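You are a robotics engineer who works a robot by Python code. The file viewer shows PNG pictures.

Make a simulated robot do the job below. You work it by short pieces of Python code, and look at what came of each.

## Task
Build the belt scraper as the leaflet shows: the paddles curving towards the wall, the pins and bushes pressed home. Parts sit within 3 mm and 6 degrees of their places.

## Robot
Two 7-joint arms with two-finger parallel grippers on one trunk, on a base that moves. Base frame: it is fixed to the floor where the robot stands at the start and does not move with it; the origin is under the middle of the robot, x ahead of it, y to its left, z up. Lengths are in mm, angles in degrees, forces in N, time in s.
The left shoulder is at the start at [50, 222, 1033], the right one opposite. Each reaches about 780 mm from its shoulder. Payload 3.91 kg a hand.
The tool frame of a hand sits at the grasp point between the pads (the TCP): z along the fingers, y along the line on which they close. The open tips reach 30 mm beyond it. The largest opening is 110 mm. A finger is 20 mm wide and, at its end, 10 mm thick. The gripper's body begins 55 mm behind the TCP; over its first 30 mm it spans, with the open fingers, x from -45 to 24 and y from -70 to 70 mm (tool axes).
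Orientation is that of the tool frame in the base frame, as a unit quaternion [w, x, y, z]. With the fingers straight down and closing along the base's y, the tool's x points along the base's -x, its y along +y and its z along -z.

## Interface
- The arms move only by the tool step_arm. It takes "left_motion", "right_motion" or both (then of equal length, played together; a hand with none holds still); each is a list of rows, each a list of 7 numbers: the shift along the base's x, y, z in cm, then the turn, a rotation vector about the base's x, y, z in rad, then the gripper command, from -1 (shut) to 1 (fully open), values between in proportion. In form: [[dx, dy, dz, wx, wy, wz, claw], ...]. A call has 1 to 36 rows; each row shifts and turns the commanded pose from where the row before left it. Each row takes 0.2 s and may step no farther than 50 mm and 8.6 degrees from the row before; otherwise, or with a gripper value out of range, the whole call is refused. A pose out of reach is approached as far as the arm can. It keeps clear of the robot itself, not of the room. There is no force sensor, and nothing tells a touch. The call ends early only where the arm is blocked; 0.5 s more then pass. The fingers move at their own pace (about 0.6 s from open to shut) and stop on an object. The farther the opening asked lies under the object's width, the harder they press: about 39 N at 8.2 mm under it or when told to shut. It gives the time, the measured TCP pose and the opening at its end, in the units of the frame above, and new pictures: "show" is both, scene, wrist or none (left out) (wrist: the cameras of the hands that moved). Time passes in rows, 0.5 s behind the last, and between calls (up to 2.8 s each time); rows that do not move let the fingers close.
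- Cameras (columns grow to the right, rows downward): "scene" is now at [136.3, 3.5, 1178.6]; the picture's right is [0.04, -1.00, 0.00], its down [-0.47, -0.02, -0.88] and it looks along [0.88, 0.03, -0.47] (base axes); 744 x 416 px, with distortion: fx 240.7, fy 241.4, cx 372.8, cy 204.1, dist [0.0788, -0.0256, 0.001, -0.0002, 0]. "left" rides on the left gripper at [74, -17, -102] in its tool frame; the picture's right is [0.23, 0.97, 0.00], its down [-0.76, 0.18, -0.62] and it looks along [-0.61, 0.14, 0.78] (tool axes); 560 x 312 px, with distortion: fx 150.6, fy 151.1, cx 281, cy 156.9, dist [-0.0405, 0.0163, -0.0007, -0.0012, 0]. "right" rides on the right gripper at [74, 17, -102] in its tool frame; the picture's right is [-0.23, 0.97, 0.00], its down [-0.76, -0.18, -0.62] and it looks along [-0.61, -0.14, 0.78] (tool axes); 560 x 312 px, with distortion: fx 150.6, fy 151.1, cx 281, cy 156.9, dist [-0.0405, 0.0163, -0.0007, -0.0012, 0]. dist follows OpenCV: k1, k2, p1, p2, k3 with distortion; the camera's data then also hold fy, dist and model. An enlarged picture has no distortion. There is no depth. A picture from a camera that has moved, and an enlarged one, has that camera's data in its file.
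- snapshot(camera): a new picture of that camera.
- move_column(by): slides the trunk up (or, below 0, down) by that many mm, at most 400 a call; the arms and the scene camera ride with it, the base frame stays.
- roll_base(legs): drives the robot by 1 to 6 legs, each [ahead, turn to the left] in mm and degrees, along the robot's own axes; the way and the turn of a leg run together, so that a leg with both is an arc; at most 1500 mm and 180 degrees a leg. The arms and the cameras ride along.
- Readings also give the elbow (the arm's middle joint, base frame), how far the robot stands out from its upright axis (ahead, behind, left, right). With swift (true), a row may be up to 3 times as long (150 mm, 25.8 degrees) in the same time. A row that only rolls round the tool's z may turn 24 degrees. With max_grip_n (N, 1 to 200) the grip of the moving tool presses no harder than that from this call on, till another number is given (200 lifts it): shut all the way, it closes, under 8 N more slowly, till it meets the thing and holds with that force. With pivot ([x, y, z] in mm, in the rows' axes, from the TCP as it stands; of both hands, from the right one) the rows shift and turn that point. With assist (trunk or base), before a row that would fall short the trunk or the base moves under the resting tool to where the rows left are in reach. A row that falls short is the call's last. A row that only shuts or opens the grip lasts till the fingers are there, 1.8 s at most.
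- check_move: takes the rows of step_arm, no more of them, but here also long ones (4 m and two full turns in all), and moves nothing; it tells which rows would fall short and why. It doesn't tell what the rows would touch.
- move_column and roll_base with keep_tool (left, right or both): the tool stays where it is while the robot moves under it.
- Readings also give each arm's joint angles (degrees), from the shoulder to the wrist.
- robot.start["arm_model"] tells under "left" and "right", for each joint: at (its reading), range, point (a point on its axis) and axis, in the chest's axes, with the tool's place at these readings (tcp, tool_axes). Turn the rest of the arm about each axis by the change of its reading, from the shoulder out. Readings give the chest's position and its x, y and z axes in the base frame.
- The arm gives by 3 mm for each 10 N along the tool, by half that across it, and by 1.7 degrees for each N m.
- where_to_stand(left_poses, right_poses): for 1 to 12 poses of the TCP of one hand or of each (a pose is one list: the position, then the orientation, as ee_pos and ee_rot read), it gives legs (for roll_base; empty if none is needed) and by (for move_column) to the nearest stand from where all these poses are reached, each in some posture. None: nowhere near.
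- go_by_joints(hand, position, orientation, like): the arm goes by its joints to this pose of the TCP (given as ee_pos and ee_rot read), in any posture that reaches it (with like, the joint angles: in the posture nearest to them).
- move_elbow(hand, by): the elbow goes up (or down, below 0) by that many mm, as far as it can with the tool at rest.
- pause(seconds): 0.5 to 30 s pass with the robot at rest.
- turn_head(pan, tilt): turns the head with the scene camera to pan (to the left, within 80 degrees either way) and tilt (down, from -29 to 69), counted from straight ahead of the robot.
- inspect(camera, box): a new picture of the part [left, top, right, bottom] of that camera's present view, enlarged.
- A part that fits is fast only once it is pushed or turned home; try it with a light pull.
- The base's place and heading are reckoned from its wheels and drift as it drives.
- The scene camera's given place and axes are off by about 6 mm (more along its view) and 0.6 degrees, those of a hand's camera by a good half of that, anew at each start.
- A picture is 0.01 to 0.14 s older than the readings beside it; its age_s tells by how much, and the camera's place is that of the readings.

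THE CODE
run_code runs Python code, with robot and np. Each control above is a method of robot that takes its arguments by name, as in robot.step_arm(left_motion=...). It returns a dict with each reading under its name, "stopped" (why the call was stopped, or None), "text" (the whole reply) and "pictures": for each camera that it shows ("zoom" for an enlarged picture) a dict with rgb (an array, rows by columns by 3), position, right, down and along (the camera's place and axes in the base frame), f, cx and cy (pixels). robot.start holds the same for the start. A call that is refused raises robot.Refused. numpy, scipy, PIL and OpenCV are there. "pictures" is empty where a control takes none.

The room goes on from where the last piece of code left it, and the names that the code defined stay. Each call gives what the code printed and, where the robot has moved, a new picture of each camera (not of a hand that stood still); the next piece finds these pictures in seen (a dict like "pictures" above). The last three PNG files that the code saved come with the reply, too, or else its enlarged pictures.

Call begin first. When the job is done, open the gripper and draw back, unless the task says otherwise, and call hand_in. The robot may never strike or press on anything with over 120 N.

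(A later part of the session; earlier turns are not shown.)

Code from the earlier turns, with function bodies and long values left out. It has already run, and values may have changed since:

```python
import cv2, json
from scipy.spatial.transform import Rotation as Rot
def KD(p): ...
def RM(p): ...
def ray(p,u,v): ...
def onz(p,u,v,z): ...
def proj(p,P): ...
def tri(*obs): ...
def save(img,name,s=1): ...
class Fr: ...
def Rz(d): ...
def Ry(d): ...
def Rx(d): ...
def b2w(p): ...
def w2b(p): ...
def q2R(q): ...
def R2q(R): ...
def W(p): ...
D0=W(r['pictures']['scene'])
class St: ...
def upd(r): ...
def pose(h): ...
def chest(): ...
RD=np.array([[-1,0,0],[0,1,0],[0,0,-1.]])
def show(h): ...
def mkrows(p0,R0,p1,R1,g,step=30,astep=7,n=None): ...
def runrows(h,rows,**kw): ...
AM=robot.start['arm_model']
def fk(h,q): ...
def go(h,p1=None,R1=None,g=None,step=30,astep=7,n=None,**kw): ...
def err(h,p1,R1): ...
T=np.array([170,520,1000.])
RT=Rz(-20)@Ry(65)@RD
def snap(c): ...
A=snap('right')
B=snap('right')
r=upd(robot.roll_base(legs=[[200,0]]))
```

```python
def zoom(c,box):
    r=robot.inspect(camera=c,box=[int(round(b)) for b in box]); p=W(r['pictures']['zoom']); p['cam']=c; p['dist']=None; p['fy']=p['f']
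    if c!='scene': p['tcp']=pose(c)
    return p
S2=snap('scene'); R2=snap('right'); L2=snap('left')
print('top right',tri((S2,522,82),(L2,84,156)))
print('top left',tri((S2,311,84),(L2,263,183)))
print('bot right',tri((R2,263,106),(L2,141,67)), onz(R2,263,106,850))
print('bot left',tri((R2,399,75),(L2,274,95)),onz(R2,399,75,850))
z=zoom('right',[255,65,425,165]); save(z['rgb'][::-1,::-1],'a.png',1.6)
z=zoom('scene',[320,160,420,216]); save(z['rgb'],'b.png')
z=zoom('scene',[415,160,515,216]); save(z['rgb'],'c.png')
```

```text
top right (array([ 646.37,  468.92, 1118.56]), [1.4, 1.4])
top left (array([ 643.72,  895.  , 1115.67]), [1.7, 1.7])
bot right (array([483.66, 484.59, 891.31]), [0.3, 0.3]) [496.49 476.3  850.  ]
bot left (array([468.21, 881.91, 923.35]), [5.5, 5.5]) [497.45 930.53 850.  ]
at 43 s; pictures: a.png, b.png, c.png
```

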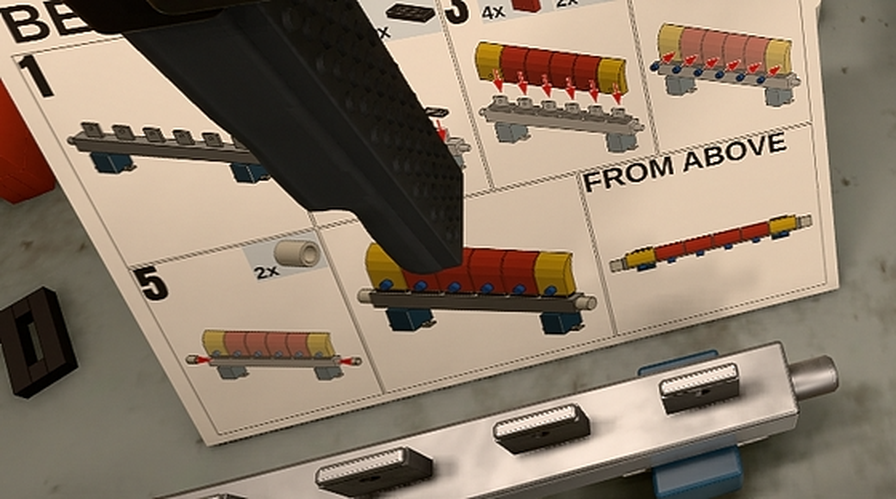

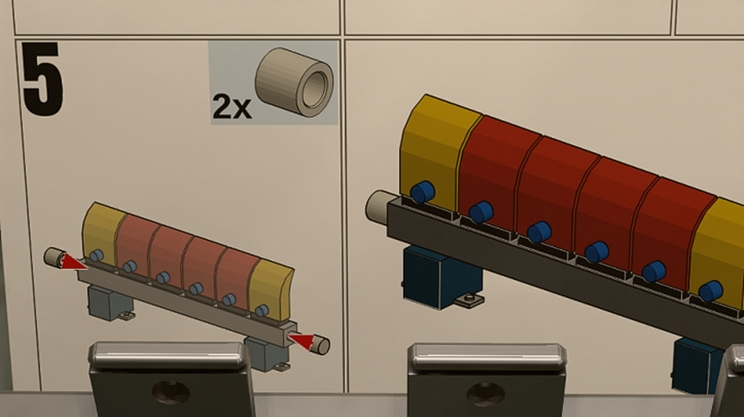

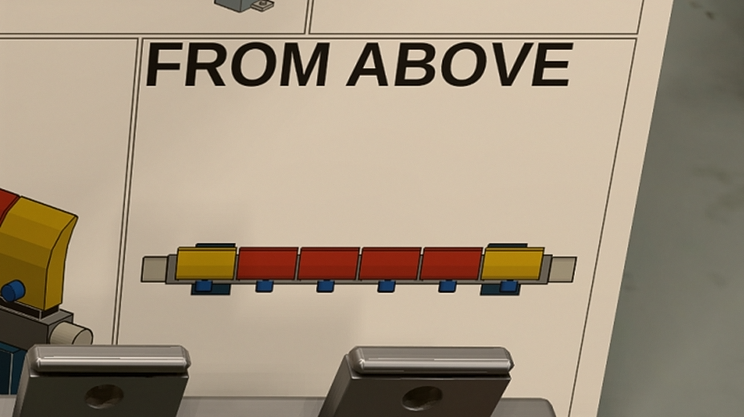

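```python
from scipy.optimize import least_squares
def ori(yaw=0,pitch=0,roll=0): return Rz(yaw)@Ry(-pitch)@RD@Rz(roll)
def ik(h,p,R,q0=None,ch=None,margin=3,w=0.02):
    c,C=ch if ch is not None else chest(); pt=C.T@(np.array(p,float)-c); Rt=C.T@R
    rg=np.array(AM[h]['range']); lo=rg[:,0]+margin; hi=rg[:,1]-margin
    q0=np.clip(np.array(St.r[h+'_joint angles'] if q0 is None else q0,float),lo+.01,hi-.01); q=q0.copy()
    for it in range(80):
        P,Rr,pts,axs=fk(h,q); e=np.r_[pt-P,200*Rot.from_matrix(Rt@Rr.T).as_rotvec()]
        if np.linalg.norm(e)<0.05:break
        J=np.vstack([np.cross(axs,P-pts).T,200*axs.T]); free=np.ones(7,bool)
        for k in range(4):
            Jf=J*free; dq=np.degrees(Jf.T@np.linalg.solve(Jf@Jf.T+100*np.eye(6),e))
            bad=((q<=lo+1e-6)&(dq<0))|((q>=hi-1e-6)&(dq>0))
            if not bad.any():break
            free&=~bad
        dq*=min(1,12/max(1e-9,np.abs(dq).max())); q=np.clip(q+dq,lo,hi)
    P,Rr,pts,axs=fk(h,q)
    return q,float(np.linalg.norm(e)),c+pts@C.T
def chk(h,wps,g=1):
    p0,R0=pose(h); rows=[]
    for p1,R1 in wps:
        rows+=mkrows(p0,R0,p1,R1,g,n=1); p0=np.array(p1,float);R0=R1
    r=robot.check_move(**{h+'_motion':rows}); return r
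CP=[((380,640,1170),ori(0,20)),((380,500,1150),ori(35,25)),((400,780,1170),ori(-30,20)),((440,600,1250),ori(0,5)),((450,500,1200),ori(70,5)),((450,760,1200),ori(-70,0)),((380,680,1090),ori(0,35)),((400,680,1120),ori(0,35,45)),((400,640,1120),ori(0,35,-45)),((360,620,1080),ori(0,0))]
q=None
for p,R in CP:
    q,e,pts=ik('right',p,R,q); print(q.round(),round(e,1),pts[3])
r=chk('right',CP[:4]); print(r)
```

```text
[ 128.   42. -103.  129.  -81.   81.  -95.] 0.0 [ 258.52  357.97 1372.75]
[ 125.   82. -106.  132.  -81.   77. -164.] 0.0 [ 121.36  247.85 1261.76]
[ 125.    6. -102.  101.  -74.   87.  -60.] 0.0 [ 314.64  530.   1400.25]
[ 125.   40.  -96.   98.  -66.  100. -121.] 0.0 [ 269.57  366.41 1367.89]
[  94.   53.  -64.  112.  -81.  112. -169.] 88.5 [ 262.61  314.87 1254.19]
[103.  11. -77.  82. -80. 107. -36.] 0.0 [ 355.76  501.93 1301.41]
[  98.   33.  -93.  138. -119.   95.  -75.] 0.0 [ 328.19  397.76 1265.3 ]
[  94.   33.  -83.  134. -116.  100.  -38.] 0.0 [ 327.7   394.59 1252.82]
[ 105.   43.  -94.  138. -113.   89. -129.] 0.0 [ 291.87  351.8  1291.71]
[  97.   46.  -90.  125.  -83.   91. -100.] 0.0 [ 288.17  340.6  1260.57]
{'stopped': None, 'text': 'every row is in reach', 'every row is in reach': '', 'pictures': {}}
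at 43 s; pictures: scene
```

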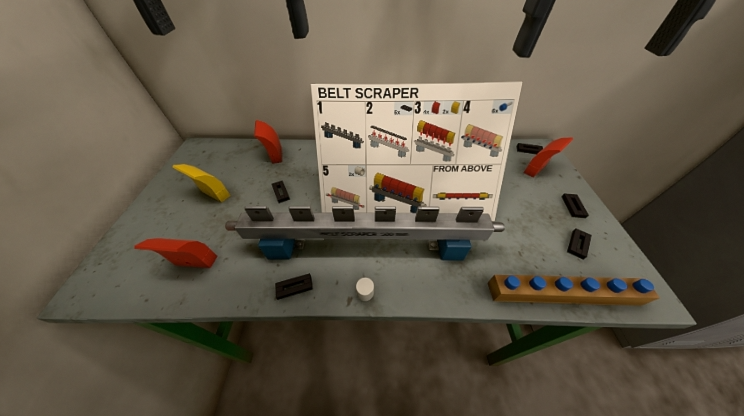

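```python
def mosaic(c,box,k=3):
    w,h=(744,416) if c=='scene' else (560,312)
    tw,th=w/k,h/k; l,t,r_,b=box; l=max(l,0);t=max(t,0);r_=min(r_,w);b=min(b,h)
    nx=max(1,int(np.ceil((r_-l-tw)/(tw*0.9)))+1); ny=max(1,int(np.ceil((b-t-th)/(th*0.9)))+1)
    xs=np.linspace(l,r_-tw,nx) if nx>1 else [min(max((l+r_-tw)/2,0),w-tw)]
    ys=np.linspace(t,b-th,ny) if ny>1 else [min(max((t+b-th)/2,0),h-th)]
    T=[zoom(c,[x,y,x+tw,y+th]) for y in ys for x in xs]
    if len(T)==1: return T[0]
    f=np.median([p['f'] for p in T])
    x0=min(-p['cx']/p['f'] for p in T);x1=max((p['rgb'].shape[1]-1-p['cx'])/p['f'] for p in T)
    y0=min(-p['cy']/p['f'] for p in T);y1=max((p['rgb'].shape[0]-1-p['cy'])/p['f'] for p in T)
    Wd,Hd=int((x1-x0)*f)+1,int((y1-y0)*f)+1; acc=np.zeros((Hd,Wd,3),np.float32); wt=np.zeros((Hd,Wd),np.float32)
    cx,cy=-x0*f,-y0*f
    for p in T:
        s=f/p['f']; M=np.array([[s,0,cx-s*p['cx']],[0,s,cy-s*p['cy']]])
        hh,ww=p['rgb'].shape[:2]; m=np.outer(np.minimum(np.arange(hh),np.arange(hh)[::-1]),np.minimum(np.arange(ww),np.arange(ww)[::-1])).astype(np.float32)
        m=np.maximum(m,0)
        mm=cv2.warpAffine(m,M,(Wd,Hd)); acc+=cv2.warpAffine(np.asarray(p['rgb']).astype(np.float32),M,(Wd,Hd),flags=cv2.INTER_CUBIC,borderMode=cv2.BORDER_REPLICATE)*mm[...,None]; wt+=mm
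    o=dict(T[0]); o.update(f=f,fy=f,cx=cx,cy=cy,rgb=np.clip(acc/np.maximum(wt,1e-6)[...,None],0,255).astype(np.uint8)); return o
go('left',[380,1050,1260],ori(0,0)); show('left')
CP=[((380,640,1170),ori(0,20)),((400,500,1150),ori(25,25)),((400,780,1170),ori(-30,20)),((440,600,1250),ori(0,5)),((450,760,1200),ori(-70,0)),((440,640,1200),ori(-110,0)),((400,680,1120),ori(0,35,45)),((400,640,1120),ori(0,35,-45)),((380,680,1090),ori(0,35)),((360,620,1080),ori(0,0))]
CR=[]
for p,R in CP:
    c=chk('right',[(p,R)])
    if 'every row' not in c['text']: print(c['text']); continue
    go('right',p,R); upd(robot.pause(seconds=0.7)); CR.append(mosaic('right',[0,0,560,210],2.4)); print(err('right',p,R))
save(CR[0]['rgb'],'a.png'); save(CR[4]['rgb'],'b.png'); save(CR[-1]['rgb'],'c.png')
```

```text
left pos [ 376.52 1048.99 1261.  ] z [ 0. -0. -1.] y [ 0.  1. -0.] w 110.0 q [127.9, 60.8, -94.2, 105.2, -63.4, 112.3, -131.4] elb [ 188.87 1239.17 1333.4 ]
(array([-0.73,  0.05,  0.6 ]), array([-0.25, -0.35, -0.27]))
(array([ 0.41, -0.43, -1.3 ]), array([0.05, 0.61, 0.13]))
(array([-1.37, -0.15,  0.3 ]), array([-0.2 , -0.08, -0.05]))
(array([0.45, 0.88, 1.2 ]), array([-0.04, -0.03, -0.03]))
(array([-1.06,  1.22, -1.5 ]), array([0. , 0. , 0.2]))
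(array([ 0.78, -1.85,  0.2 ]), array([-0.16, -0.03, -0.18]))
(array([-0.95,  0.63,  0.9 ]), array([ 0.13, -0.04, -0.1 ]))
(array([ 1.23, -0.27, -2.9 ]), array([-0.51,  0.22,  0.23]))
(array([-1.88, -0.02,  1.5 ]), array([ 0.07, -0.1 , -0.26]))
(array([ 1.36,  0.63, -0.3 ]), array([ 0.01, -0.36,  0.04]))
at 72 s; pictures: scene, right, left, a.png, b.png, c.png
```

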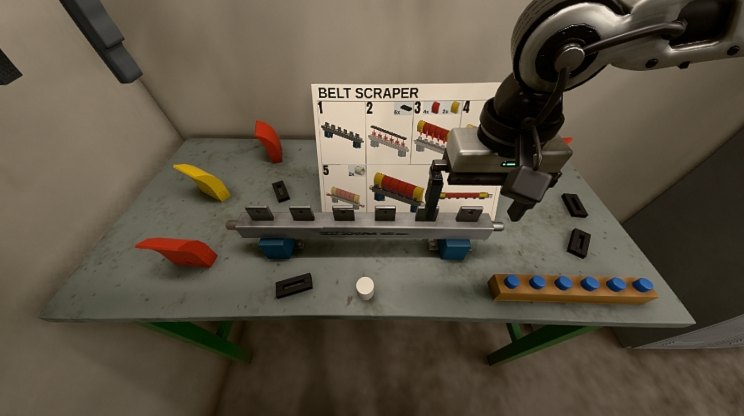

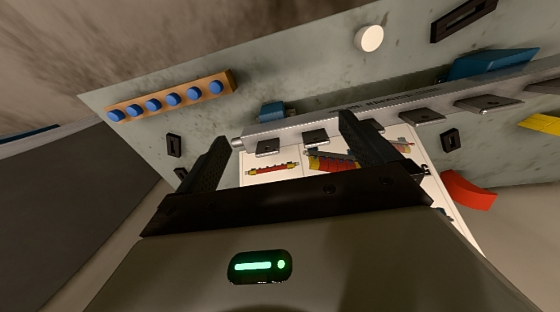

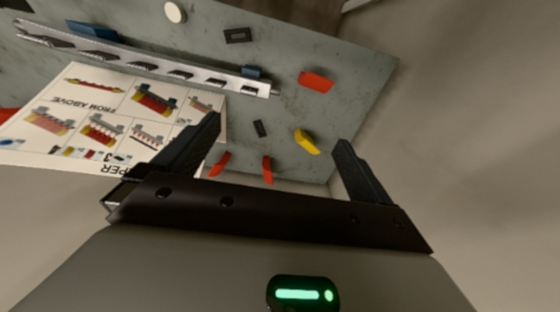

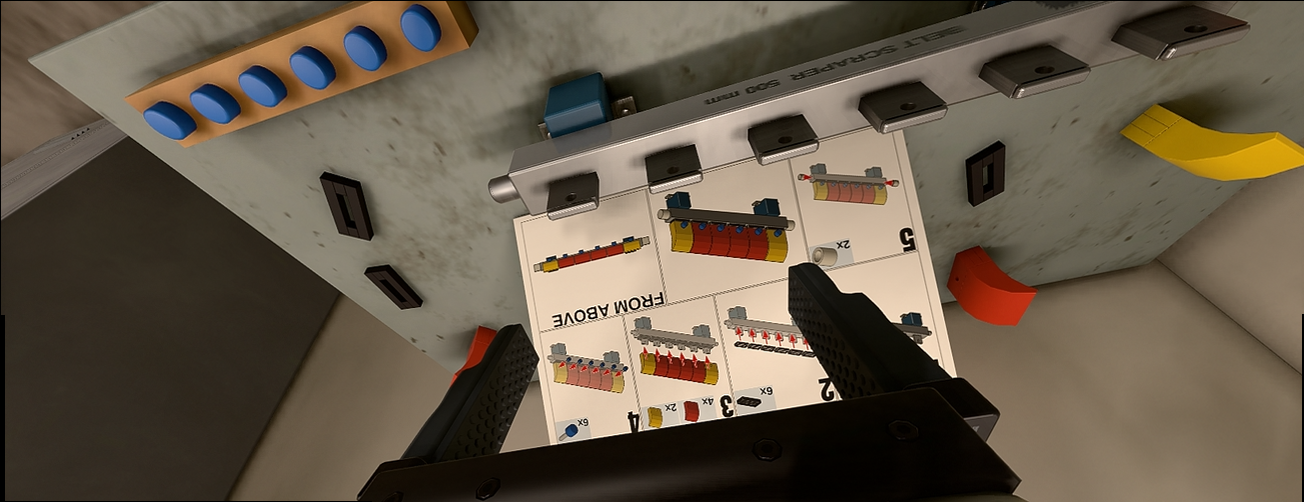

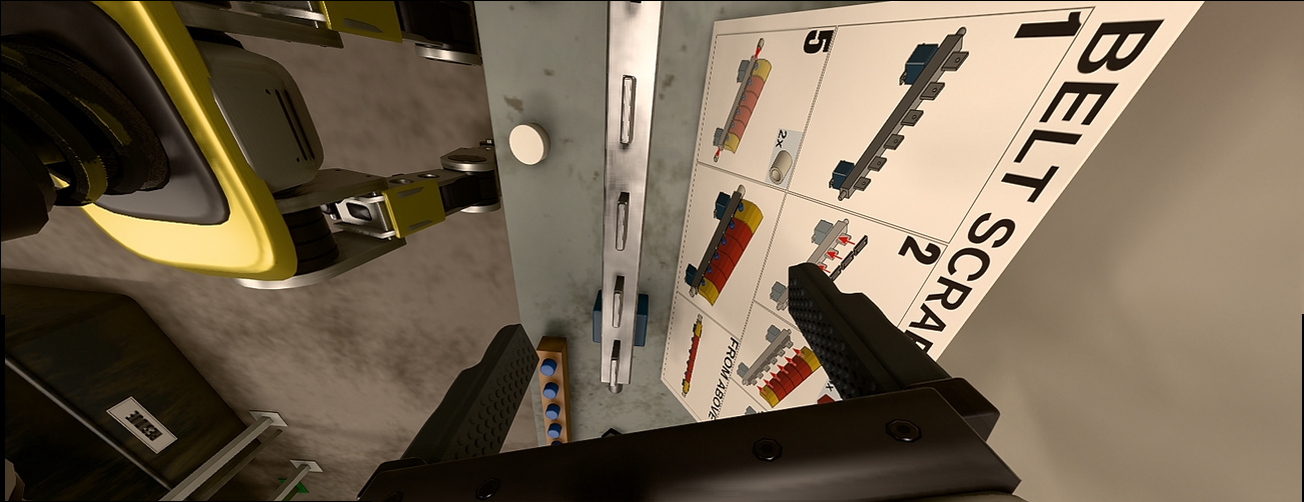

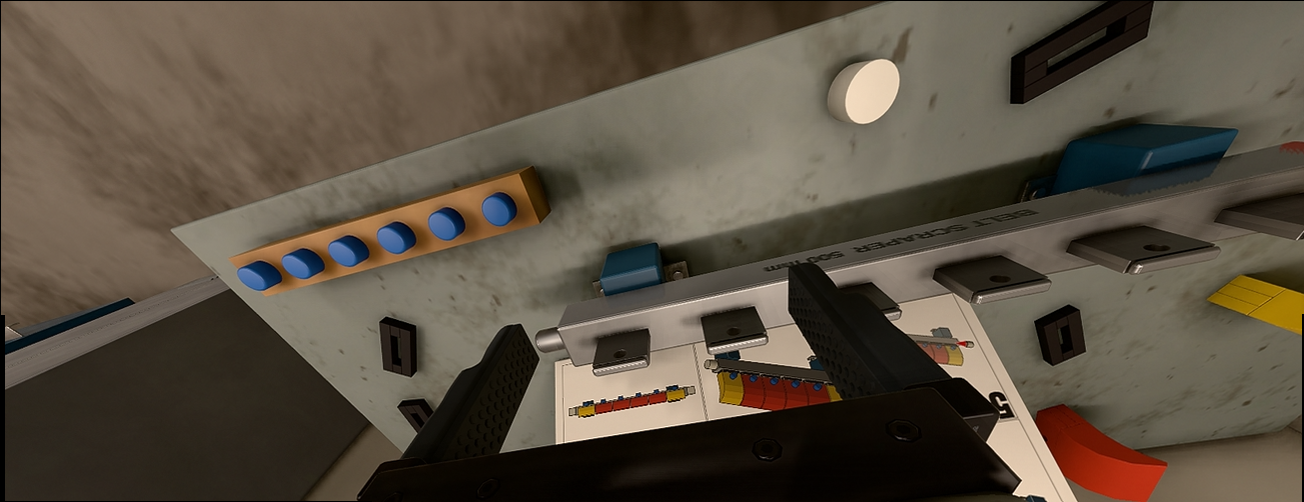

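```python
go('right',[380,600,1200],ori(0,0)); go('right',[380,430,1260],ori(0,0)); show('right')
CS=[]
for pan,tilt in [(0,50),(20,45),(-20,55),(0,35),(0,62)]:
    upd(robot.turn_head(pan=pan,tilt=tilt)); upd(robot.pause(seconds=0.5)); s=snap('scene')
    uv=proj(s,[[645,900,1120],[645,460,1120],[300,1000,850],[300,450,850]]); CS.append(mosaic('scene',[uv[:,0].min(),uv[:,1].min(),uv[:,0].max(),uv[:,1].max()],3))
upd(robot.turn_head(pan=0,tilt=50))
CP=[((380,860,1170),ori(0,20)),((400,1000,1150),ori(-25,25)),((400,720,1170),ori(30,20)),((440,880,1250),ori(0,5)),((450,640,1200),ori(70,0)),((440,700,1200),ori(110,0)),((400,800,1120),ori(0,35,-45)),((400,840,1120),ori(0,35,45)),((380,800,1090),ori(0,35)),((360,880,1080),ori(0,0))]
CL=[]
for p,R in CP:
    c=chk('left',[(p,R)])
    if 'every row' not in c['text']: print(c['text']); continue
    go('left',p,R); upd(robot.pause(seconds=0.7)); CL.append(mosaic('left',[0,0,560,210],2.4)); print(err('left',p,R))
go('left',[380,900,1200],ori(0,0)); go('left',[380,1050,1260],ori(0,0))
save(CL[0]['rgb'],'a.png'); save(CS[0]['rgb'],'b.png')
```

```text
right pos [ 378.93  427.26 1261.9 ] z [ 0.  0. -1.] y [0. 1. 0.] w 110.0 q [145.5, 65.0, -116.1, 102.3, -62.9, 109.5, -142.8] elb [ 153.17  277.61 1345.6 ]
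(array([-2.2 , -0.43,  2.4 ]), array([-0.19, -0.18, -0.22]))
(array([ 2.99, -0.72,  0.1 ]), array([0.16, 0.41, 0.16]))
(array([-0.16,  1.33,  0.6 ]), array([ 0.01, -0.29,  0.23]))
(array([-1.85, -1.56, -1.2 ]), array([ 0.23, -0.07, -0.27]))
(array([ 1.02, -0.05, -1.6 ]), array([ 0.03, -0.16,  0.19]))
(array([-2.19,  1.27,  1.1 ]), array([ 0.17,  0.19, -0.05]))
(array([ 3.34, -0.32,  1.  ]), array([-0.19,  0.05, -0.27]))
(array([-2.53, -1.86, -0.5 ]), array([ 0.1 , -0.02, -0.03]))
(array([2.09, 1.85, 0.3 ]), array([-0.11,  0.1 ,  0.06]))
(array([-1.46,  0.81, -0.9 ]), array([ 0.18, -0.18, -0.17]))
at 116 s; pictures: scene, right, left, a.png, b.png
```

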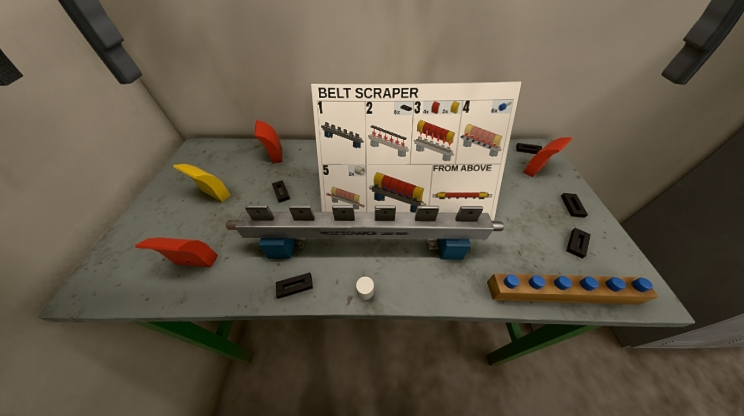

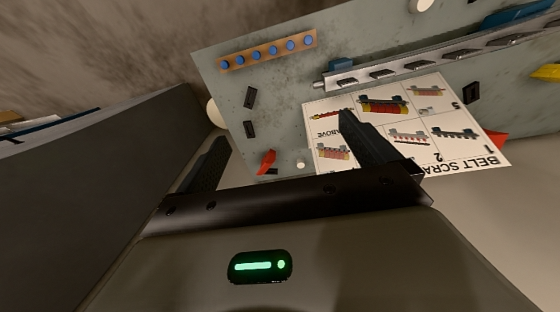

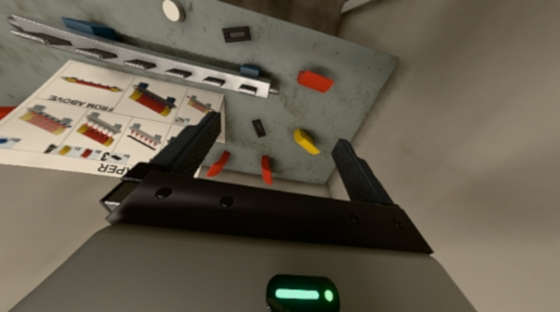

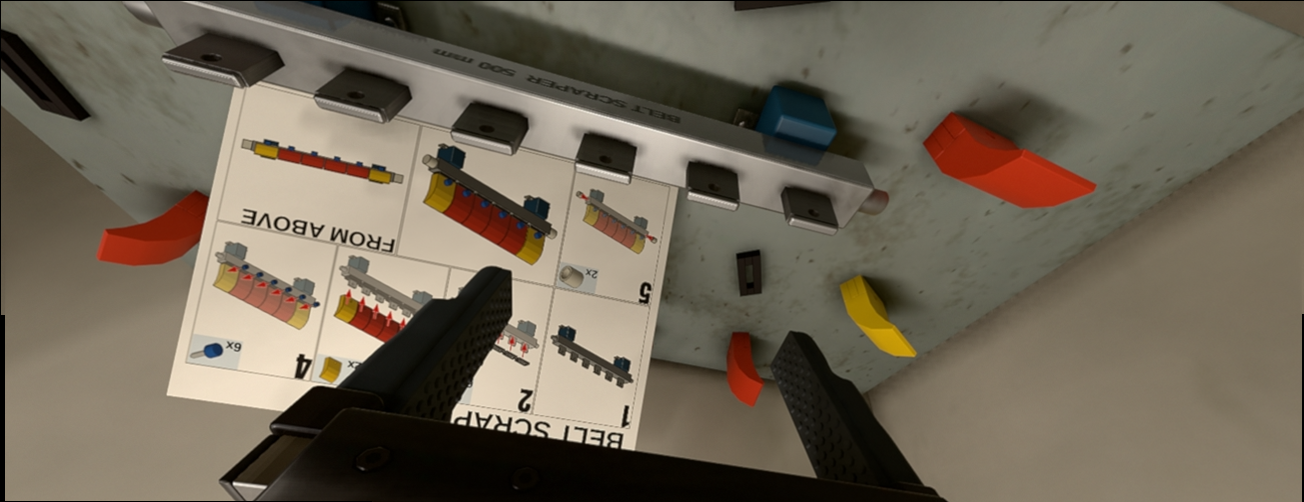

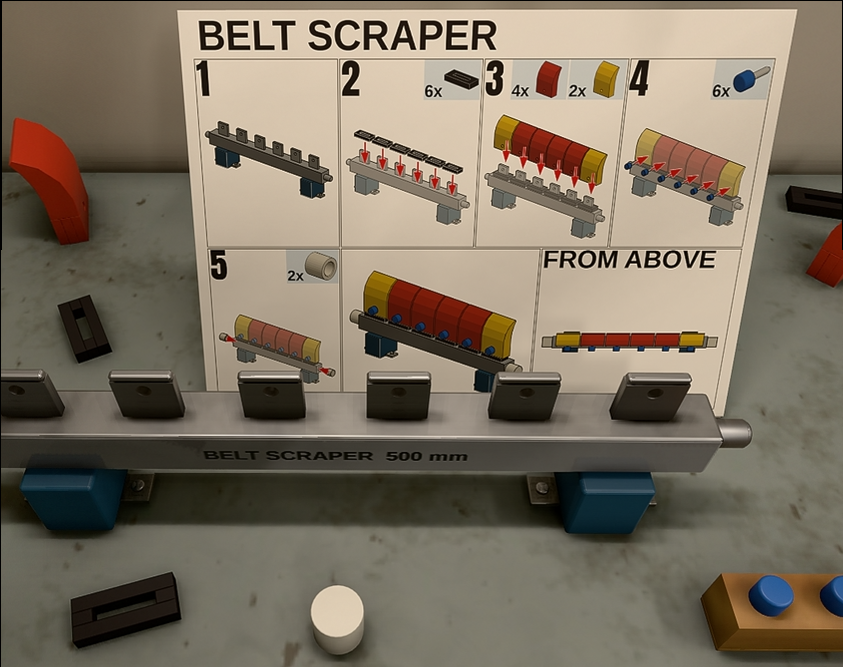

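```python
CAL={c:np.zeros(6) for c in('left','right','scene')}
def C_(p,cal=None):
    "calibrated copy"
    x=(cal or CAL)[p['cam']]; R=RM(p); U,_,Vt=np.linalg.svd(R); R=U@Vt; o=dict(p)
    o['position']=np.array(p['position'])+R@x[:3]; R=R@Rot.from_rotvec(np.radians(x[3:6])).as_matrix()
    o['right'],o['down'],o['along']=R.T; return o
def rect(p,O,U,V,nu,nv,res):
    uu,vv=np.meshgrid(np.arange(nu)*res,np.arange(nv)*res)
    P=np.array(O,float)+uu[...,None]*np.array(U,float)+vv[...,None]*np.array(V,float)
    Q=(P-p['position'])@RM(p); zz=np.maximum(Q[...,2],1e-3); x=Q[...,0]/zz;y=Q[...,1]/zz
    if p.get('dist') is not None:
        k1,k2,p1,p2,k3=p['dist']; x=np.clip(x,-2.5,2.5);y=np.clip(y,-2.5,2.5); r2=x*x+y*y; d=1+k1*r2+k2*r2*r2
        x,y=x*d+2*p1*x*y+p2*(r2+2*x*x),y*d+p1*(r2+2*y*y)+2*p2*x*y
    mx=(x*p['f']+p['cx']).astype(np.float32);my=(y*p.get('fy',p['f'])+p['cy']).astype(np.float32)
    return cv2.remap(np.asarray(p['rgb']),mx,my,cv2.INTER_CUBIC)
def match(ref,views,O,U,V,nu,nv,res,hp=14,sr=16,npts=150,thr=0.85,band=False,ql=0.02):
    O,U,V=map(lambda a:np.array(a,float),(O,U,V))
    def prep(p):
        g=cv2.cvtColor(rect(C_(p),O,U,V,nu,nv,res),cv2.COLOR_RGB2GRAY).astype(np.float32)
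        g=cv2.GaussianBlur(g,(0,0),1.2)
        return g-cv2.GaussianBlur(g,(0,0),8) if band else g
    g0=prep(ref); m=np.zeros(g0.shape,np.uint8); m[hp+sr+1:-hp-sr-1,hp+sr+1:-hp-sr-1]=1
    if band:
        bad=cv2.dilate((np.abs(g0)>22).astype(np.uint8),np.ones((2*hp+1,2*hp+1),np.uint8)); m[bad>0]=0
    pts=cv2.goodFeaturesToTrack(g0,npts,ql,12,mask=m,blockSize=9)[:,0].astype(int)
    obs=[]; 
    for vi,p in enumerate(views):
        g=prep(p); cur=[]
        for k,(x,y) in enumerate(pts):
            c=cv2.matchTemplate(g[y-hp-sr:y+hp+sr+1,x-hp-sr:x+hp+sr+1],g0[y-hp:y+hp+1,x-hp:x+hp+1],cv2.TM_CCOEFF_NORMED)
            j,i=np.unravel_index(c.argmax(),c.shape)
            if c[j,i]<thr or min(i,j)==0 or max(i,j)==2*sr: continue
            dx=(c[j,i-1]-c[j,i+1])/(2*(c[j,i-1]-2*c[j,i]+c[j,i+1])-1e-9); dy=(c[j-1,i]-c[j+1,i])/(2*(c[j-1,i]-2*c[j,i]+c[j+1,i])-1e-9)
            P=O+U*(x+i-sr+dx)*res+V*(y+j-sr+dy)*res
            cur.append((k,vi,*proj(C_(p),P)[0]))
        obs+=cur
    return np.array([O+U*x*res+V*y*res for x,y in pts]),np.array(obs)
VIEWS=CS+CR+CL
Vl=np.array([497-645,0,850-1117.]);Vl/=np.linalg.norm(Vl)
def allmatch():
    P1,o1=match(CS[0],VIEWS,[645,905,1117],[0,-1,0],Vl,640,450,0.7,sr=20)
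    P2,o2=match(CR[3],VIEWS,[260,1300,850],[0,-1,0],[1,0,0],1150,500,1.0,hp=16,sr=14,band=True,thr=0.8,npts=200,ql=0.003)
    o2[:,0]+=len(P1); return np.vstack([P1,P2]),np.vstack([o1,o2]),len(P1)
PT,OB,n1=allmatch()
print(len(PT),n1,np.bincount(OB[OB[:,0]<n1,1].astype(int)),np.bincount(OB[OB[:,0]>=n1,1].astype(int)))
save(np.vstack([rect(C_(p),[645,905,1117],[0,-1,0],Vl,640,450,0.7) for p in (CS[0],CR[0],CL[0])]),'a.png',0.6)
```

```text
350 150 [150 147 146 141 147 113 106 118 124  99  86 124 117  85  34 110  87 115 125 101  68  90  93  94  63] [ 43  87  60  82  54 138  94  46 200  40  45  42   2  97  83  67  91  34  82  11  13  35  58  37  33]
at 116 s; pictures: a.png
```

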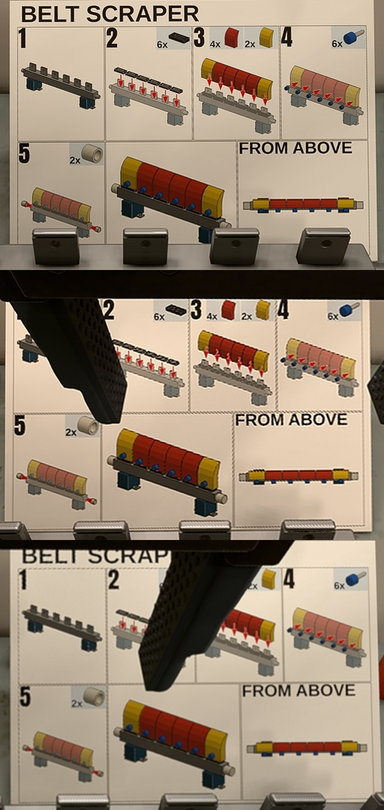

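```python
from scipy.sparse import lil_matrix
def BA(PT,OB,VIEWS,sp=0.4,sa=0.1,fscale=False):
    cnt=np.bincount(OB[:,0].astype(int),minlength=len(PT)); OB=OB[cnt[OB[:,0].astype(int)]>=5]
    ids,pi=np.unique(OB[:,0].astype(int),return_inverse=True); P0=PT[ids]; vi=OB[:,1].astype(int); nv=len(VIEWS)
    cams=['left','right','scene']; ci=np.array([cams.index(p['cam']) for p in VIEWS])
    Z6={c:np.zeros(6) for c in cams}
    pos=np.array([p['position'] for p in VIEWS]); Rm=np.array([RM(C_(p,Z6)) for p in VIEWS]); f=np.array([p['f'] for p in VIEWS]); cc=np.array([[p['cx'],p['cy']] for p in VIEWS])
    def res(x):
        cal=x[:21].reshape(3,7); dv=x[21:21+6*nv].reshape(nv,6); P=x[21+6*nv:].reshape(-1,3)
        t=cal[ci,:6]+dv; o=pos+np.einsum('nij,nj->ni',Rm,t[:,:3]); R=Rm@Rot.from_rotvec(np.radians(t[:,3:])).as_matrix()
        Q=np.einsum('ni,nij->nj',P[pi]-o[vi],R[vi]); uv=Q[:,:2]/Q[:,2:]*(f*(1+cal[ci,6]/100))[vi,None]+cc[vi]
        return np.r_[((uv-OB[:,2:])/0.3).ravel(),(dv/np.array([sp]*3+[sa]*3)).ravel(),(cal/np.array([5,5,5,.6,.6,.6,1 if fscale else 1e-3])).ravel()]
    x0=np.r_[np.concatenate([np.r_[CAL[c],0] for c in cams]),np.zeros(6*nv),P0.ravel()]
    n=len(OB); S=lil_matrix((2*n+6*nv+21,len(x0)),dtype=int)
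    for k in range(n):
        S[2*k:2*k+2,7*ci[vi[k]]:7*ci[vi[k]]+7]=1; S[2*k:2*k+2,21+6*vi[k]:27+6*vi[k]]=1; S[2*k:2*k+2,21+6*nv+3*pi[k]:24+6*nv+3*pi[k]]=1
    for k in range(6*nv): S[2*n+k,21+k]=1
    for k in range(21): S[2*n+6*nv+k,k]=1
    from scipy.optimize._numdiff import approx_derivative, group_columns
    from scipy.sparse import diags
    from scipy.sparse.linalg import spsolve
    S=S.tocsr(); gr=group_columns(S); x=x0
    for it in range(14):
        r=res(x); J=approx_derivative(res,x,sparsity=(S,gr),abs_step=1e-4,method='2-point')
        e=np.linalg.norm(r[:2*n].reshape(-1,2),axis=1); sc=max(1.5,30/2**it); w=np.r_[np.repeat(1/(1+(e/sc)**2),2),np.ones(len(r)-2*n)]
        Hh=(J.T@diags(w)@J+diags(np.full(len(x),1e-4))).tocsc(); x=x-spsolve(Hh,J.T@(w*r))
    r=res(x); e=np.linalg.norm(r[:2*n].reshape(-1,2),axis=1)*0.3
    print('median px',np.median(e),'inl',(e<1).mean()); cov=np.linalg.inv(Hh.toarray())[:21,:21]
    print(x[:21].reshape(3,7)); print(np.sqrt(np.diag(cov)).reshape(3,7))
    dv=x[21:21+6*nv].reshape(nv,6); print('view rms',dv.std(0))
    return {c:x[7*i:7*i+6] for i,c in enumerate(cams)},ids,x[21+6*nv:].reshape(-1,3),dv
cal,ids,PP,dv=BA(PT,OB,VIEWS); CAL=cal
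PT,OB,n1=allmatch()
_=BA(PT,OB,VIEWS,fscale=True)
cal,ids,PP,dv=BA(PT,OB,VIEWS); CAL=cal
T=PP[ids>=n1]; T=T[np.abs(T[:,2]-np.median(T[:,2]))<4]; print('table',np.median(T[:,2]),np.linalg.lstsq(np.c_[T[:,0]-450,T[:,1]-780,np.ones(len(T))],T[:,2],rcond=None)[0]*[1000,1000,1],len(T))
print(dv)
```

```text
median px 0.10442266647105458 inl 0.9242606395768214
[[-0.17 -1.11  5.13 -0.14  0.23 -0.13  0.  ]
 [ 0.33  2.23  0.23  0.03 -0.06 -0.24  0.  ]
 [ 4.37  1.47  4.68  0.06 -0.56 -0.36 -0.  ]]
[[0.23 0.31 0.38 0.04 0.05 0.05 0.  ]
 [0.21 0.32 0.37 0.04 0.05 0.05 0.  ]
 [0.33 0.34 0.54 0.05 0.05 0.06 0.  ]]
view rms [0.45 0.34 0.35 0.05 0.04 0.05]
median px 0.09936168244821561 inl 0.9263470093919921
[[-0.29 -1.08  4.89 -0.13  0.23 -0.12  0.13]
 [ 0.4   2.23  0.05  0.03 -0.06 -0.24  0.11]
 [ 4.36  1.48  4.76  0.06 -0.55 -0.36  0.03]]
[[0.23 0.31 0.39 0.04 0.05 0.05 0.04]
 [0.22 0.32 0.37 0.04 0.05 0.05 0.03]
 [0.34 0.34 0.59 0.05 0.05 0.06 0.04]]
view rms [0.47 0.36 0.32 0.04 0.05 0.04]
median px 0.09953143443584767 inl 0.9263470093919921
[[-0.23 -1.05  5.13 -0.13  0.23 -0.12  0.  ]
 [ 0.34  2.27  0.24  0.03 -0.06 -0.24  0.  ]
 [ 4.41  1.39  4.64  0.05 -0.56 -0.36 -0.  ]]
[[0.23 0.31 0.38 0.04 0.05 0.05 0.  ]
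 [0.22 0.32 0.37 0.04 0.05 0.05 0.  ]
 [0.33 0.34 0.54 0.05 0.05 0.06 0.  ]]
view rms [0.46 0.36 0.34 0.05 0.04 0.04]
table 850.7546167887801 [  0.23   0.43 850.82] 154
[[-0.08  0.06  0.03  0.   -0.   -0.  ]
 [ 0.07  0.18 -0.01  0.03 -0.02  0.01]
 [-0.05 -0.22 -0.   -0.02  0.02 -0.02]
 [ 0.07  0.04  0.21  0.01 -0.01  0.01]
 [ 0.02 -0.05 -0.19 -0.02 -0.   -0.02]
 [-0.37 -0.5   0.77  0.11  0.05 -0.01]
 [ 0.74 -0.24 -0.6  -0.02 -0.02  0.03]
 [-0.49 -0.06 -0.09  0.06 -0.07  0.05]
 [ 0.71  0.64 -0.05  0.03  0.05  0.03]
 [-0.52 -0.07 -0.06 -0.03 -0.02 -0.08]
 [ 0.04  0.08  0.23 -0.08  0.06 -0.01]
 [ 0.69  0.   -0.12  0.01  0.02  0.02]
 [-0.07  0.04 -0.48 -0.08 -0.03 -0.01]
 [-0.53  0.09  0.1   0.02 -0.03 -0.02]
 [-0.2   0.03  0.31 -0.02 -0.01 -0.01]
 [ 0.27  0.16 -0.33 -0.05 -0.04 -0.05]
 [ 0.38  0.    0.68  0.05  0.04  0.02]
 [ 0.18  0.23 -0.1   0.06  0.11  0.02]
 [-0.22 -0.11  0.27 -0.03  0.07 -0.06]
 [-1.02 -0.19 -0.39 -0.03 -0.05 -0.04]
 [ 0.51  1.19  0.09 -0.05 -0.02 -0.1 ]
 [-0.85 -0.19 -0.52 -0.   -0.02  0.03]
 [ 0.16 -0.12 -0.31  0.03 -0.08  0.08]
 [ 0.68 -0.86  0.44  0.08 -0.01  0.07]
 [-0.1  -0.1   0.21 -0.04  0.02  0.04]]
at 116 s; pictures: none, as the robot has not moved
```

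```python
def Cv(p,d):
    return C_(p,{p['cam']:CAL[p['cam']]+d})
CV=[Cv(p,d) for p,d in zip(VIEWS,dv)]
def ortho(p,plane,val,r1,r2,res=0.25,tick=10,gain=1.0):
    "plane z: r1=l range (left to right descending), r2=a range; plane a: r1=l, r2=z; plane l: r1=a, r2=z"
    if plane=='z': O=[r2[1],r1[1],val];U=[0,-1,0];V=[-1,0,0];s1=-1
    if plane=='a': O=[val,r1[1],r2[1]];U=[0,-1,0];V=[0,0,-1];s1=-1
    if plane=='l': O=[r1[0],val,r2[1]];U=[1,0,0];V=[0,0,-1];s1=1
    im=rect(p,O,U,V,int((r1[1]-r1[0])/res),int((r2[1]-r2[0])/res),res)
    if gain!=1: im=(255*(im/255.)**(1/gain)).astype(np.uint8)
    im=np.ascontiguousarray(im); ov=im.copy(); tx=[]
    for t in np.arange(np.ceil(r1[0]/tick)*tick,r1[1],tick):
        x=int(round(((r1[1]-t) if s1<0 else (t-r1[0]))/res)); cv2.line(ov,(x,0),(x,im.shape[0]),(0,255,255),1); tx.append((f'{t:.0f}',(x+1,10)))
    for t in np.arange(np.ceil(r2[0]/tick)*tick,r2[1],tick):
        y=int(round((r2[1]-t)/res)); cv2.line(ov,(0,y),(im.shape[1],y),(0,255,255),1); tx.append((f'{t:.0f}',(1,y-2)))
    im=cv2.addWeighted(ov,0.25,im,0.75,0)
    for s,xy in tx: cv2.putText(im,s,xy,cv2.FONT_HERSHEY_SIMPLEX,0.33,(255,255,0),1,cv2.LINE_AA)
    return im
def vs(*ims):
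    w=max(i.shape[1] for i in ims); return np.vstack([np.pad(i,((0,3),(0,w-i.shape[1]),(0,0))) for i in ims])
def hs(*ims):
    h=max(i.shape[0] for i in ims); return np.hstack([np.pad(i,((0,h-i.shape[0]),(0,3),(0,0))) for i in ims])
print(tri((CV[0],399,391),(CV[5],783,133)), tri((CV[0],526,391),(CV[14],733,330)),tri((CV[0],526,391),(CV[5],684,163)), tri((CV[0],399,391),(CV[15],606,157)))
print(tri((CV[0],654,391),(CV[5],572,197),(CV[14],619,353)))
print(tri((CV[0],146,390),(CV[14],1155,248),(CV[15],716,186)))
```

```text
(array([415.36, 740.87, 982.6 ]), [1.9, 1.9]) (array([419.79, 662.36, 980.19]), [0.8, 0.8]) (array([ 404.68,  669.01, 1002.3 ]), [1.3, 1.3]) (array([461.54, 777.7 , 912.91]), [39.8, 39.8])
(array([419.82, 583.71, 982.13]), [0.6, 0.7, 1.2])
(array([418.16, 902.26, 978.5 ]), [1.7, 0.4, 1.8])
at 116 s; pictures: none, as the robot has not moved
```

```python
def look(h,p,R,box=[0,0,560,210],k=3):
    c=chk(h,[(p,R)])
    if 'every row' not in c['text']: print(c['text']); return None
    go(h,p,R); upd(robot.pause(seconds=0.6)); return C_(mosaic(h,box,k))
go('right',[400,560,1180],ori(0,10))
V1=look('right',[400,620,1070],ori(0,25),[100,0,560,210],4)
V2=look('right',[400,860,1070],ori(0,25),[60,0,520,210],4)
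go('right',[410,860,1100],ori(-40,0))
V3=look('right',[425,880,1075],ori(-90,0),[140,0,400,210],4)
V4=look('right',[425,720,1075],ori(-90,0),[140,0,400,210],4)
V5=look('right',[425,560,1075],ori(-90,0),[140,0,400,210],4)
save(vs(ortho(V1,'a',419,[500,760],[900,1010],0.2,gain=1.5),ortho(V2,'a',419,[780,1040],[900,1010],0.2,gain=1.5)),'a.png')
save(V4['rgb'],'b.png');save(V5['rgb'],'c.png')
```

```text
at 131 s; pictures: scene, right, a.png, b.png, c.png
```

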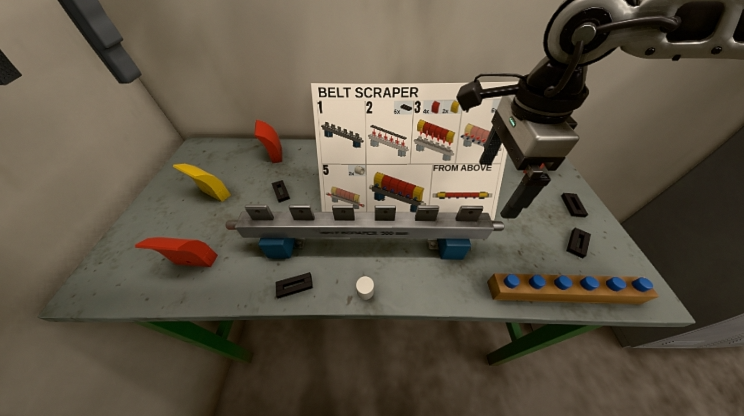

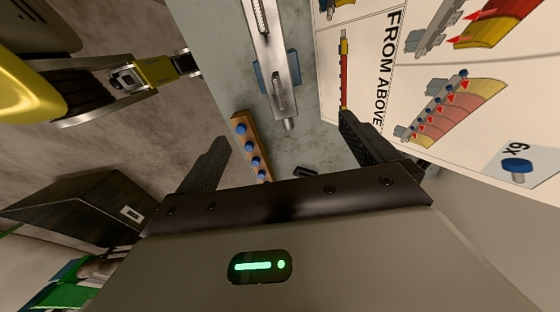

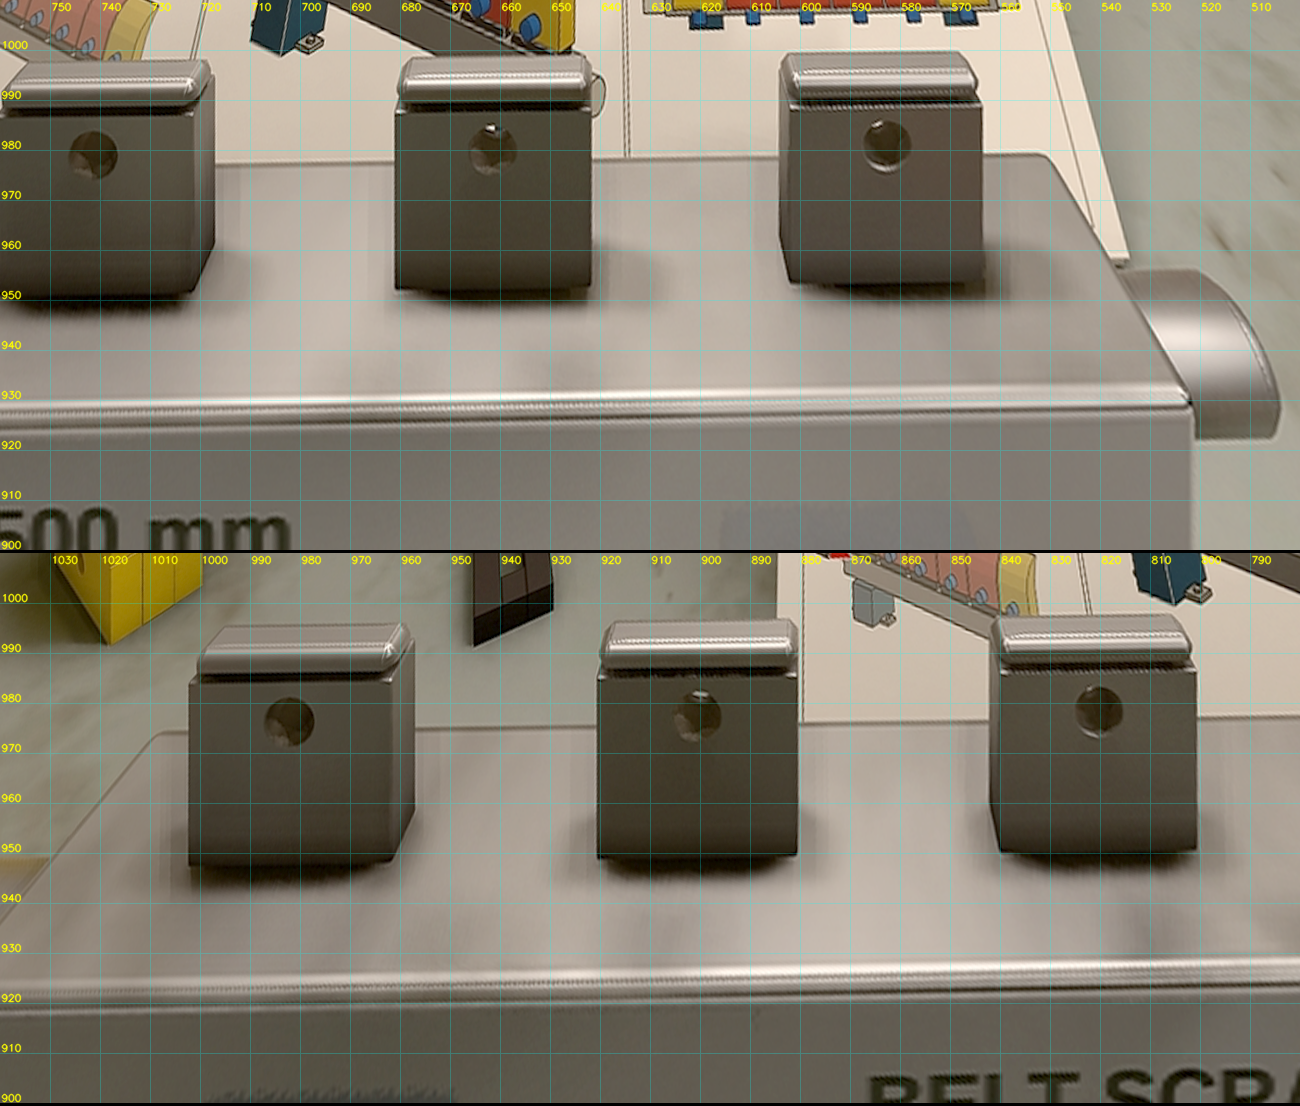

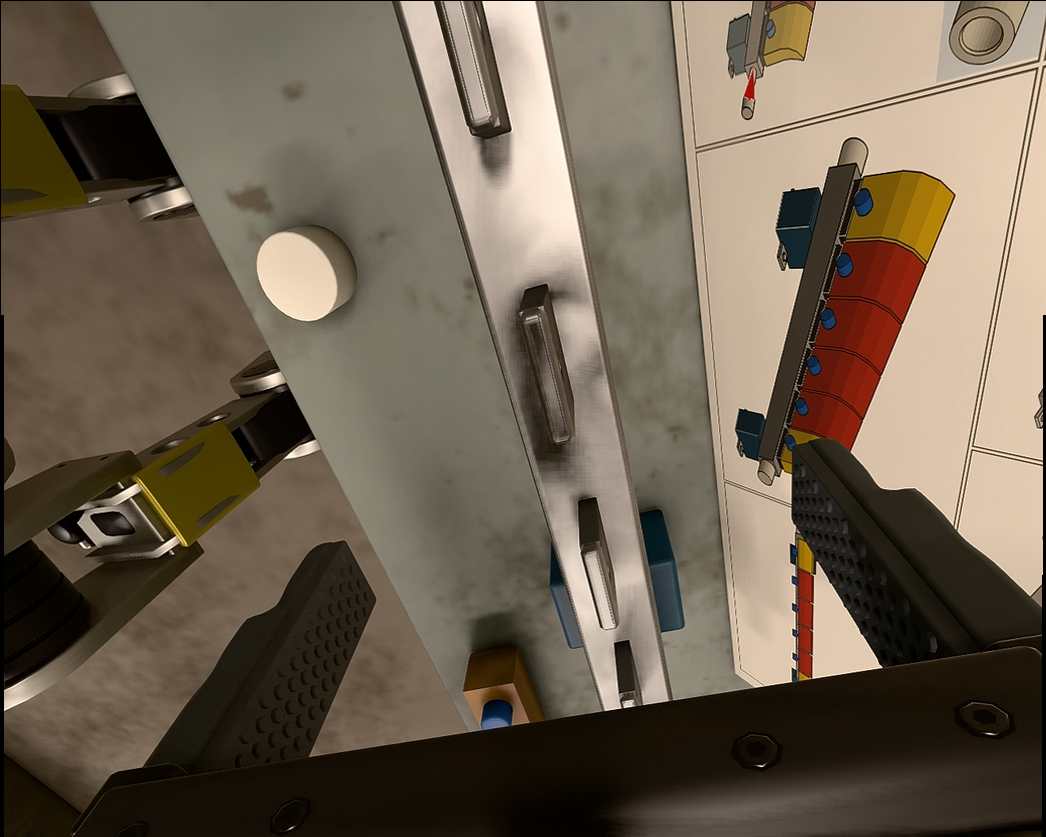

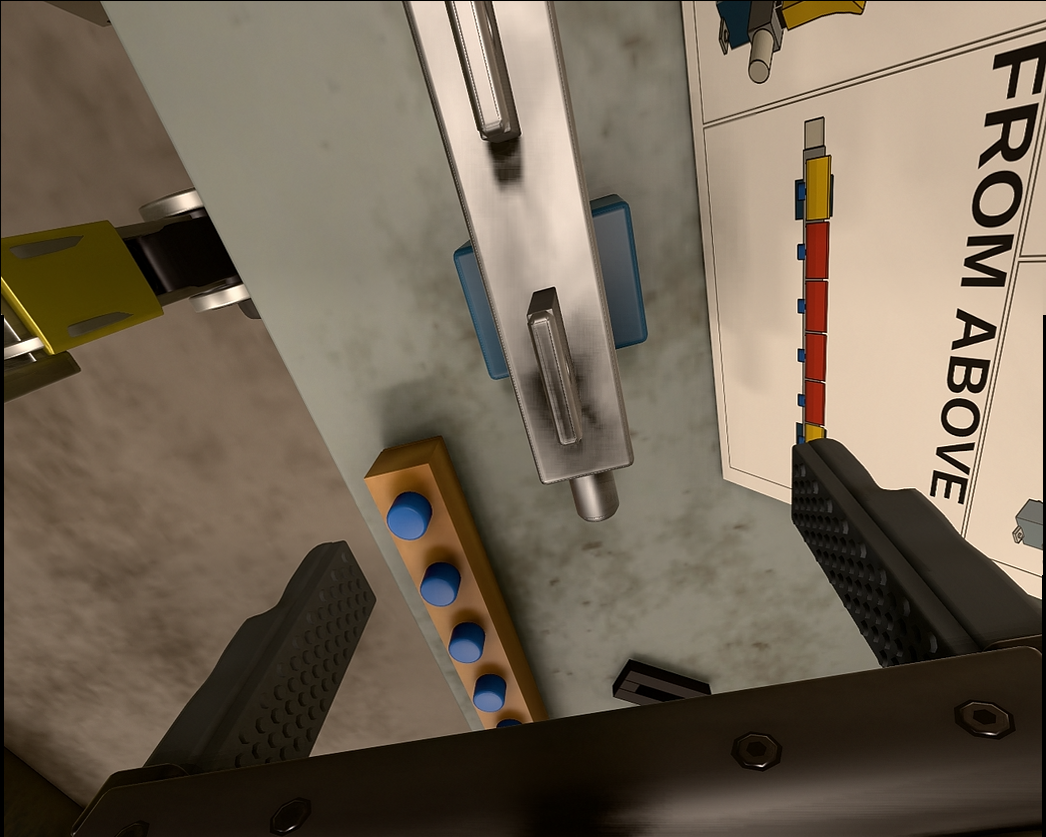

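```python
save(vs(ortho(V3,'z',951,[780,1020],[385,465],0.2),ortho(V4,'z',951,[630,870],[385,465],0.2),ortho(V5,'z',951,[480,720],[385,465],0.2)),'a.png')
print(V3['position'],V4['position'],V5['position'],V1['position'],V2['position'])
```

```text
[ 440.84  952.72 1178.93] [ 440.35  792.39 1175.43] [ 442.19  632.37 1177.52] [ 290.15  639.45 1131.94] [ 291.64  876.6  1131.73]
at 131 s; pictures: a.png
```

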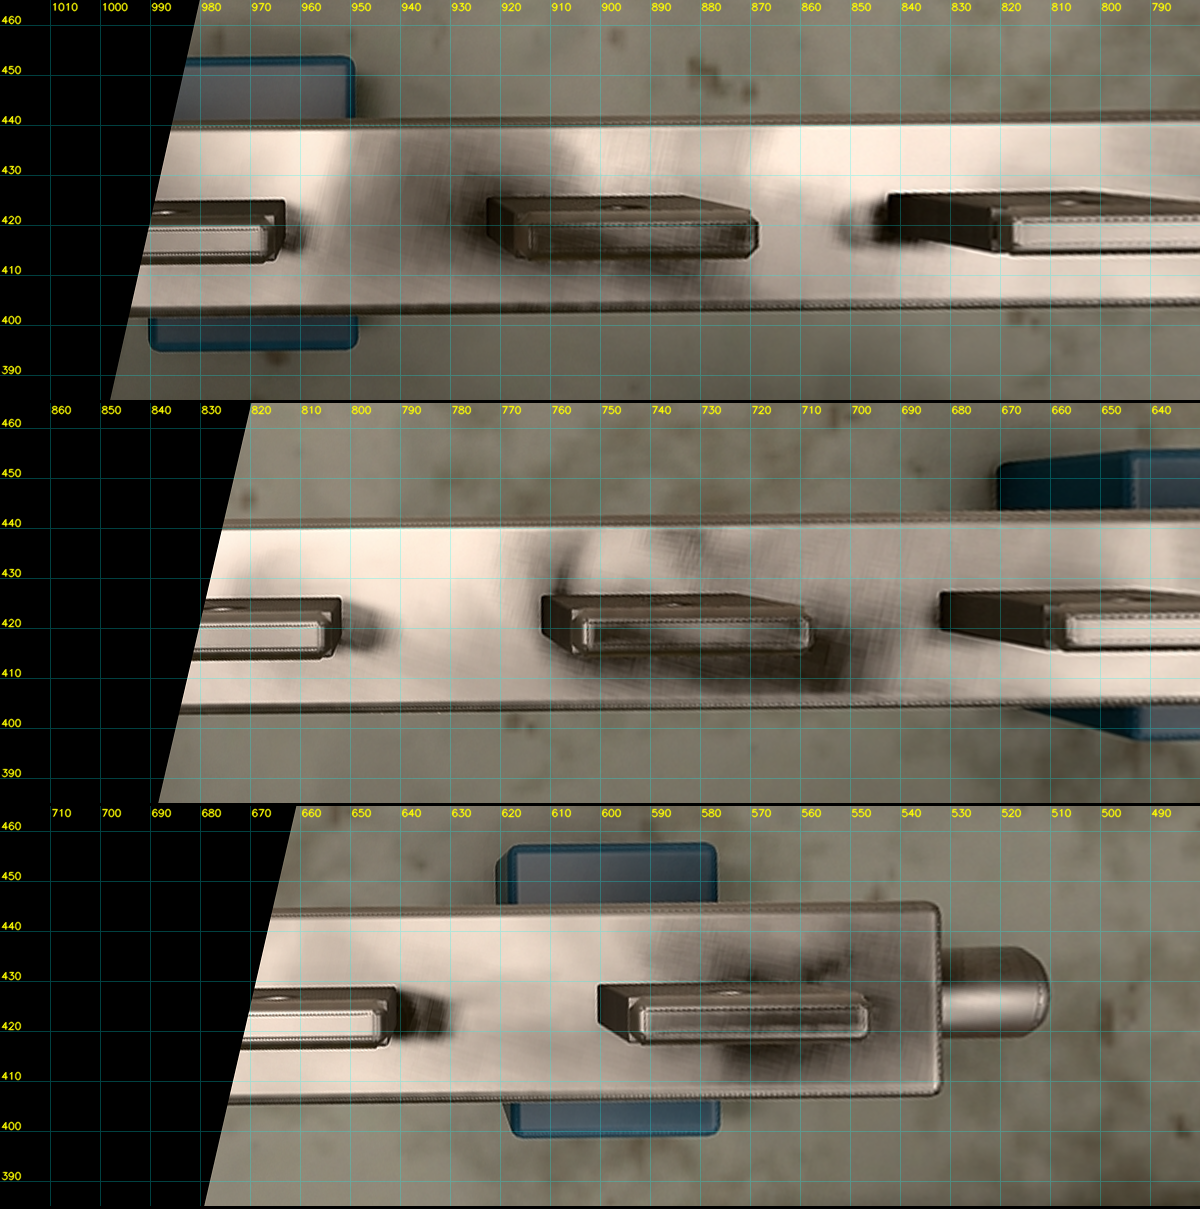

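```python
def reframe(dth,org,views=()):
    "new = Rz(-dth)@(old-org)"
    Q=Rz(-dth); org=np.array(org,float); Fr.th+=dth; Fr.off=Q@(Fr.off-org)
    for p in views:
        p['position']=Q@(p['position']-org)
        for k in('right','down','along'): p[k]=Q@p[k]
        if 'tcp' in p: p['tcp']=(Q@(p['tcp'][0]-org),Q@p['tcp'][1])
reframe(0.59,[423.0,782.3,0],CV+[V1,V2,V3,V4,V5])
show('right');show('left');print(chest())
TY=[200,120,40,-40,-120,-200]
go('right',[0,-300,1180],ori(-40,0))
B1=look('right',[200,-400,1200],ori(20,15),[0,0,560,210],3)
go('left',[0,280,1220],ori(0,0))
B2=look('left',[200,260,1220],ori(-20,15),[0,0,560,210],3)
save(B1['rgb'][::-1,::-1],'a.png'); save(B2['rgb'][::-1,::-1],'b.png')
```

```text
right pos [   0.05 -221.16 1073.6 ] z [-0.  0. -1.] y [ 1.   -0.01 -0.  ] w 110.0 q [119.2, 47.5, -120.1, 111.7, -74.3, 76.2, -32.5] elb [-172.3  -446.23 1326.5 ]
left pos [ -41.97  270.43 1259.2 ] z [ 0.  0. -1.] y [0.01 1.   0.  ] w 110.0 q [143.1, 58.8, -113.8, 104.5, -59.0, 105.5, -136.0] elb [-251.71  449.95 1364.  ]
(array([-409.44,  -15.5 , 1232.3 ]), array([[ 1.,  0.,  0.],
       [-0.,  1.,  0.],
       [ 0.,  0.,  1.]]))
right hand would fall short: row 1 (row 1: joint 7 at its end (1 is at the shoulder); short by 47.0 mm and 13.0 degrees; another posture of the arm reaches the last pose; with assist the robot looks for a place from which the rows are in reach)
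left hand would fall short: row 1 (row 1: joint 7 at its end (1 is at the shoulder); short by 31.0 mm and 4.0 degrees; another posture of the arm reaches the last pose; with assist the robot looks for a place from which the rows are in reach)
Traceback (most recent call last):
  File "code22", line 16, in <module>
    save(B1['rgb'][::-1,::-1],'a.png'); save(B2['rgb'][::-1,::-1],'b.png')
         ~~^^^^^^^
TypeError: 'NoneType' object is not subscriptable
at 134 s; pictures: scene, right, left
```

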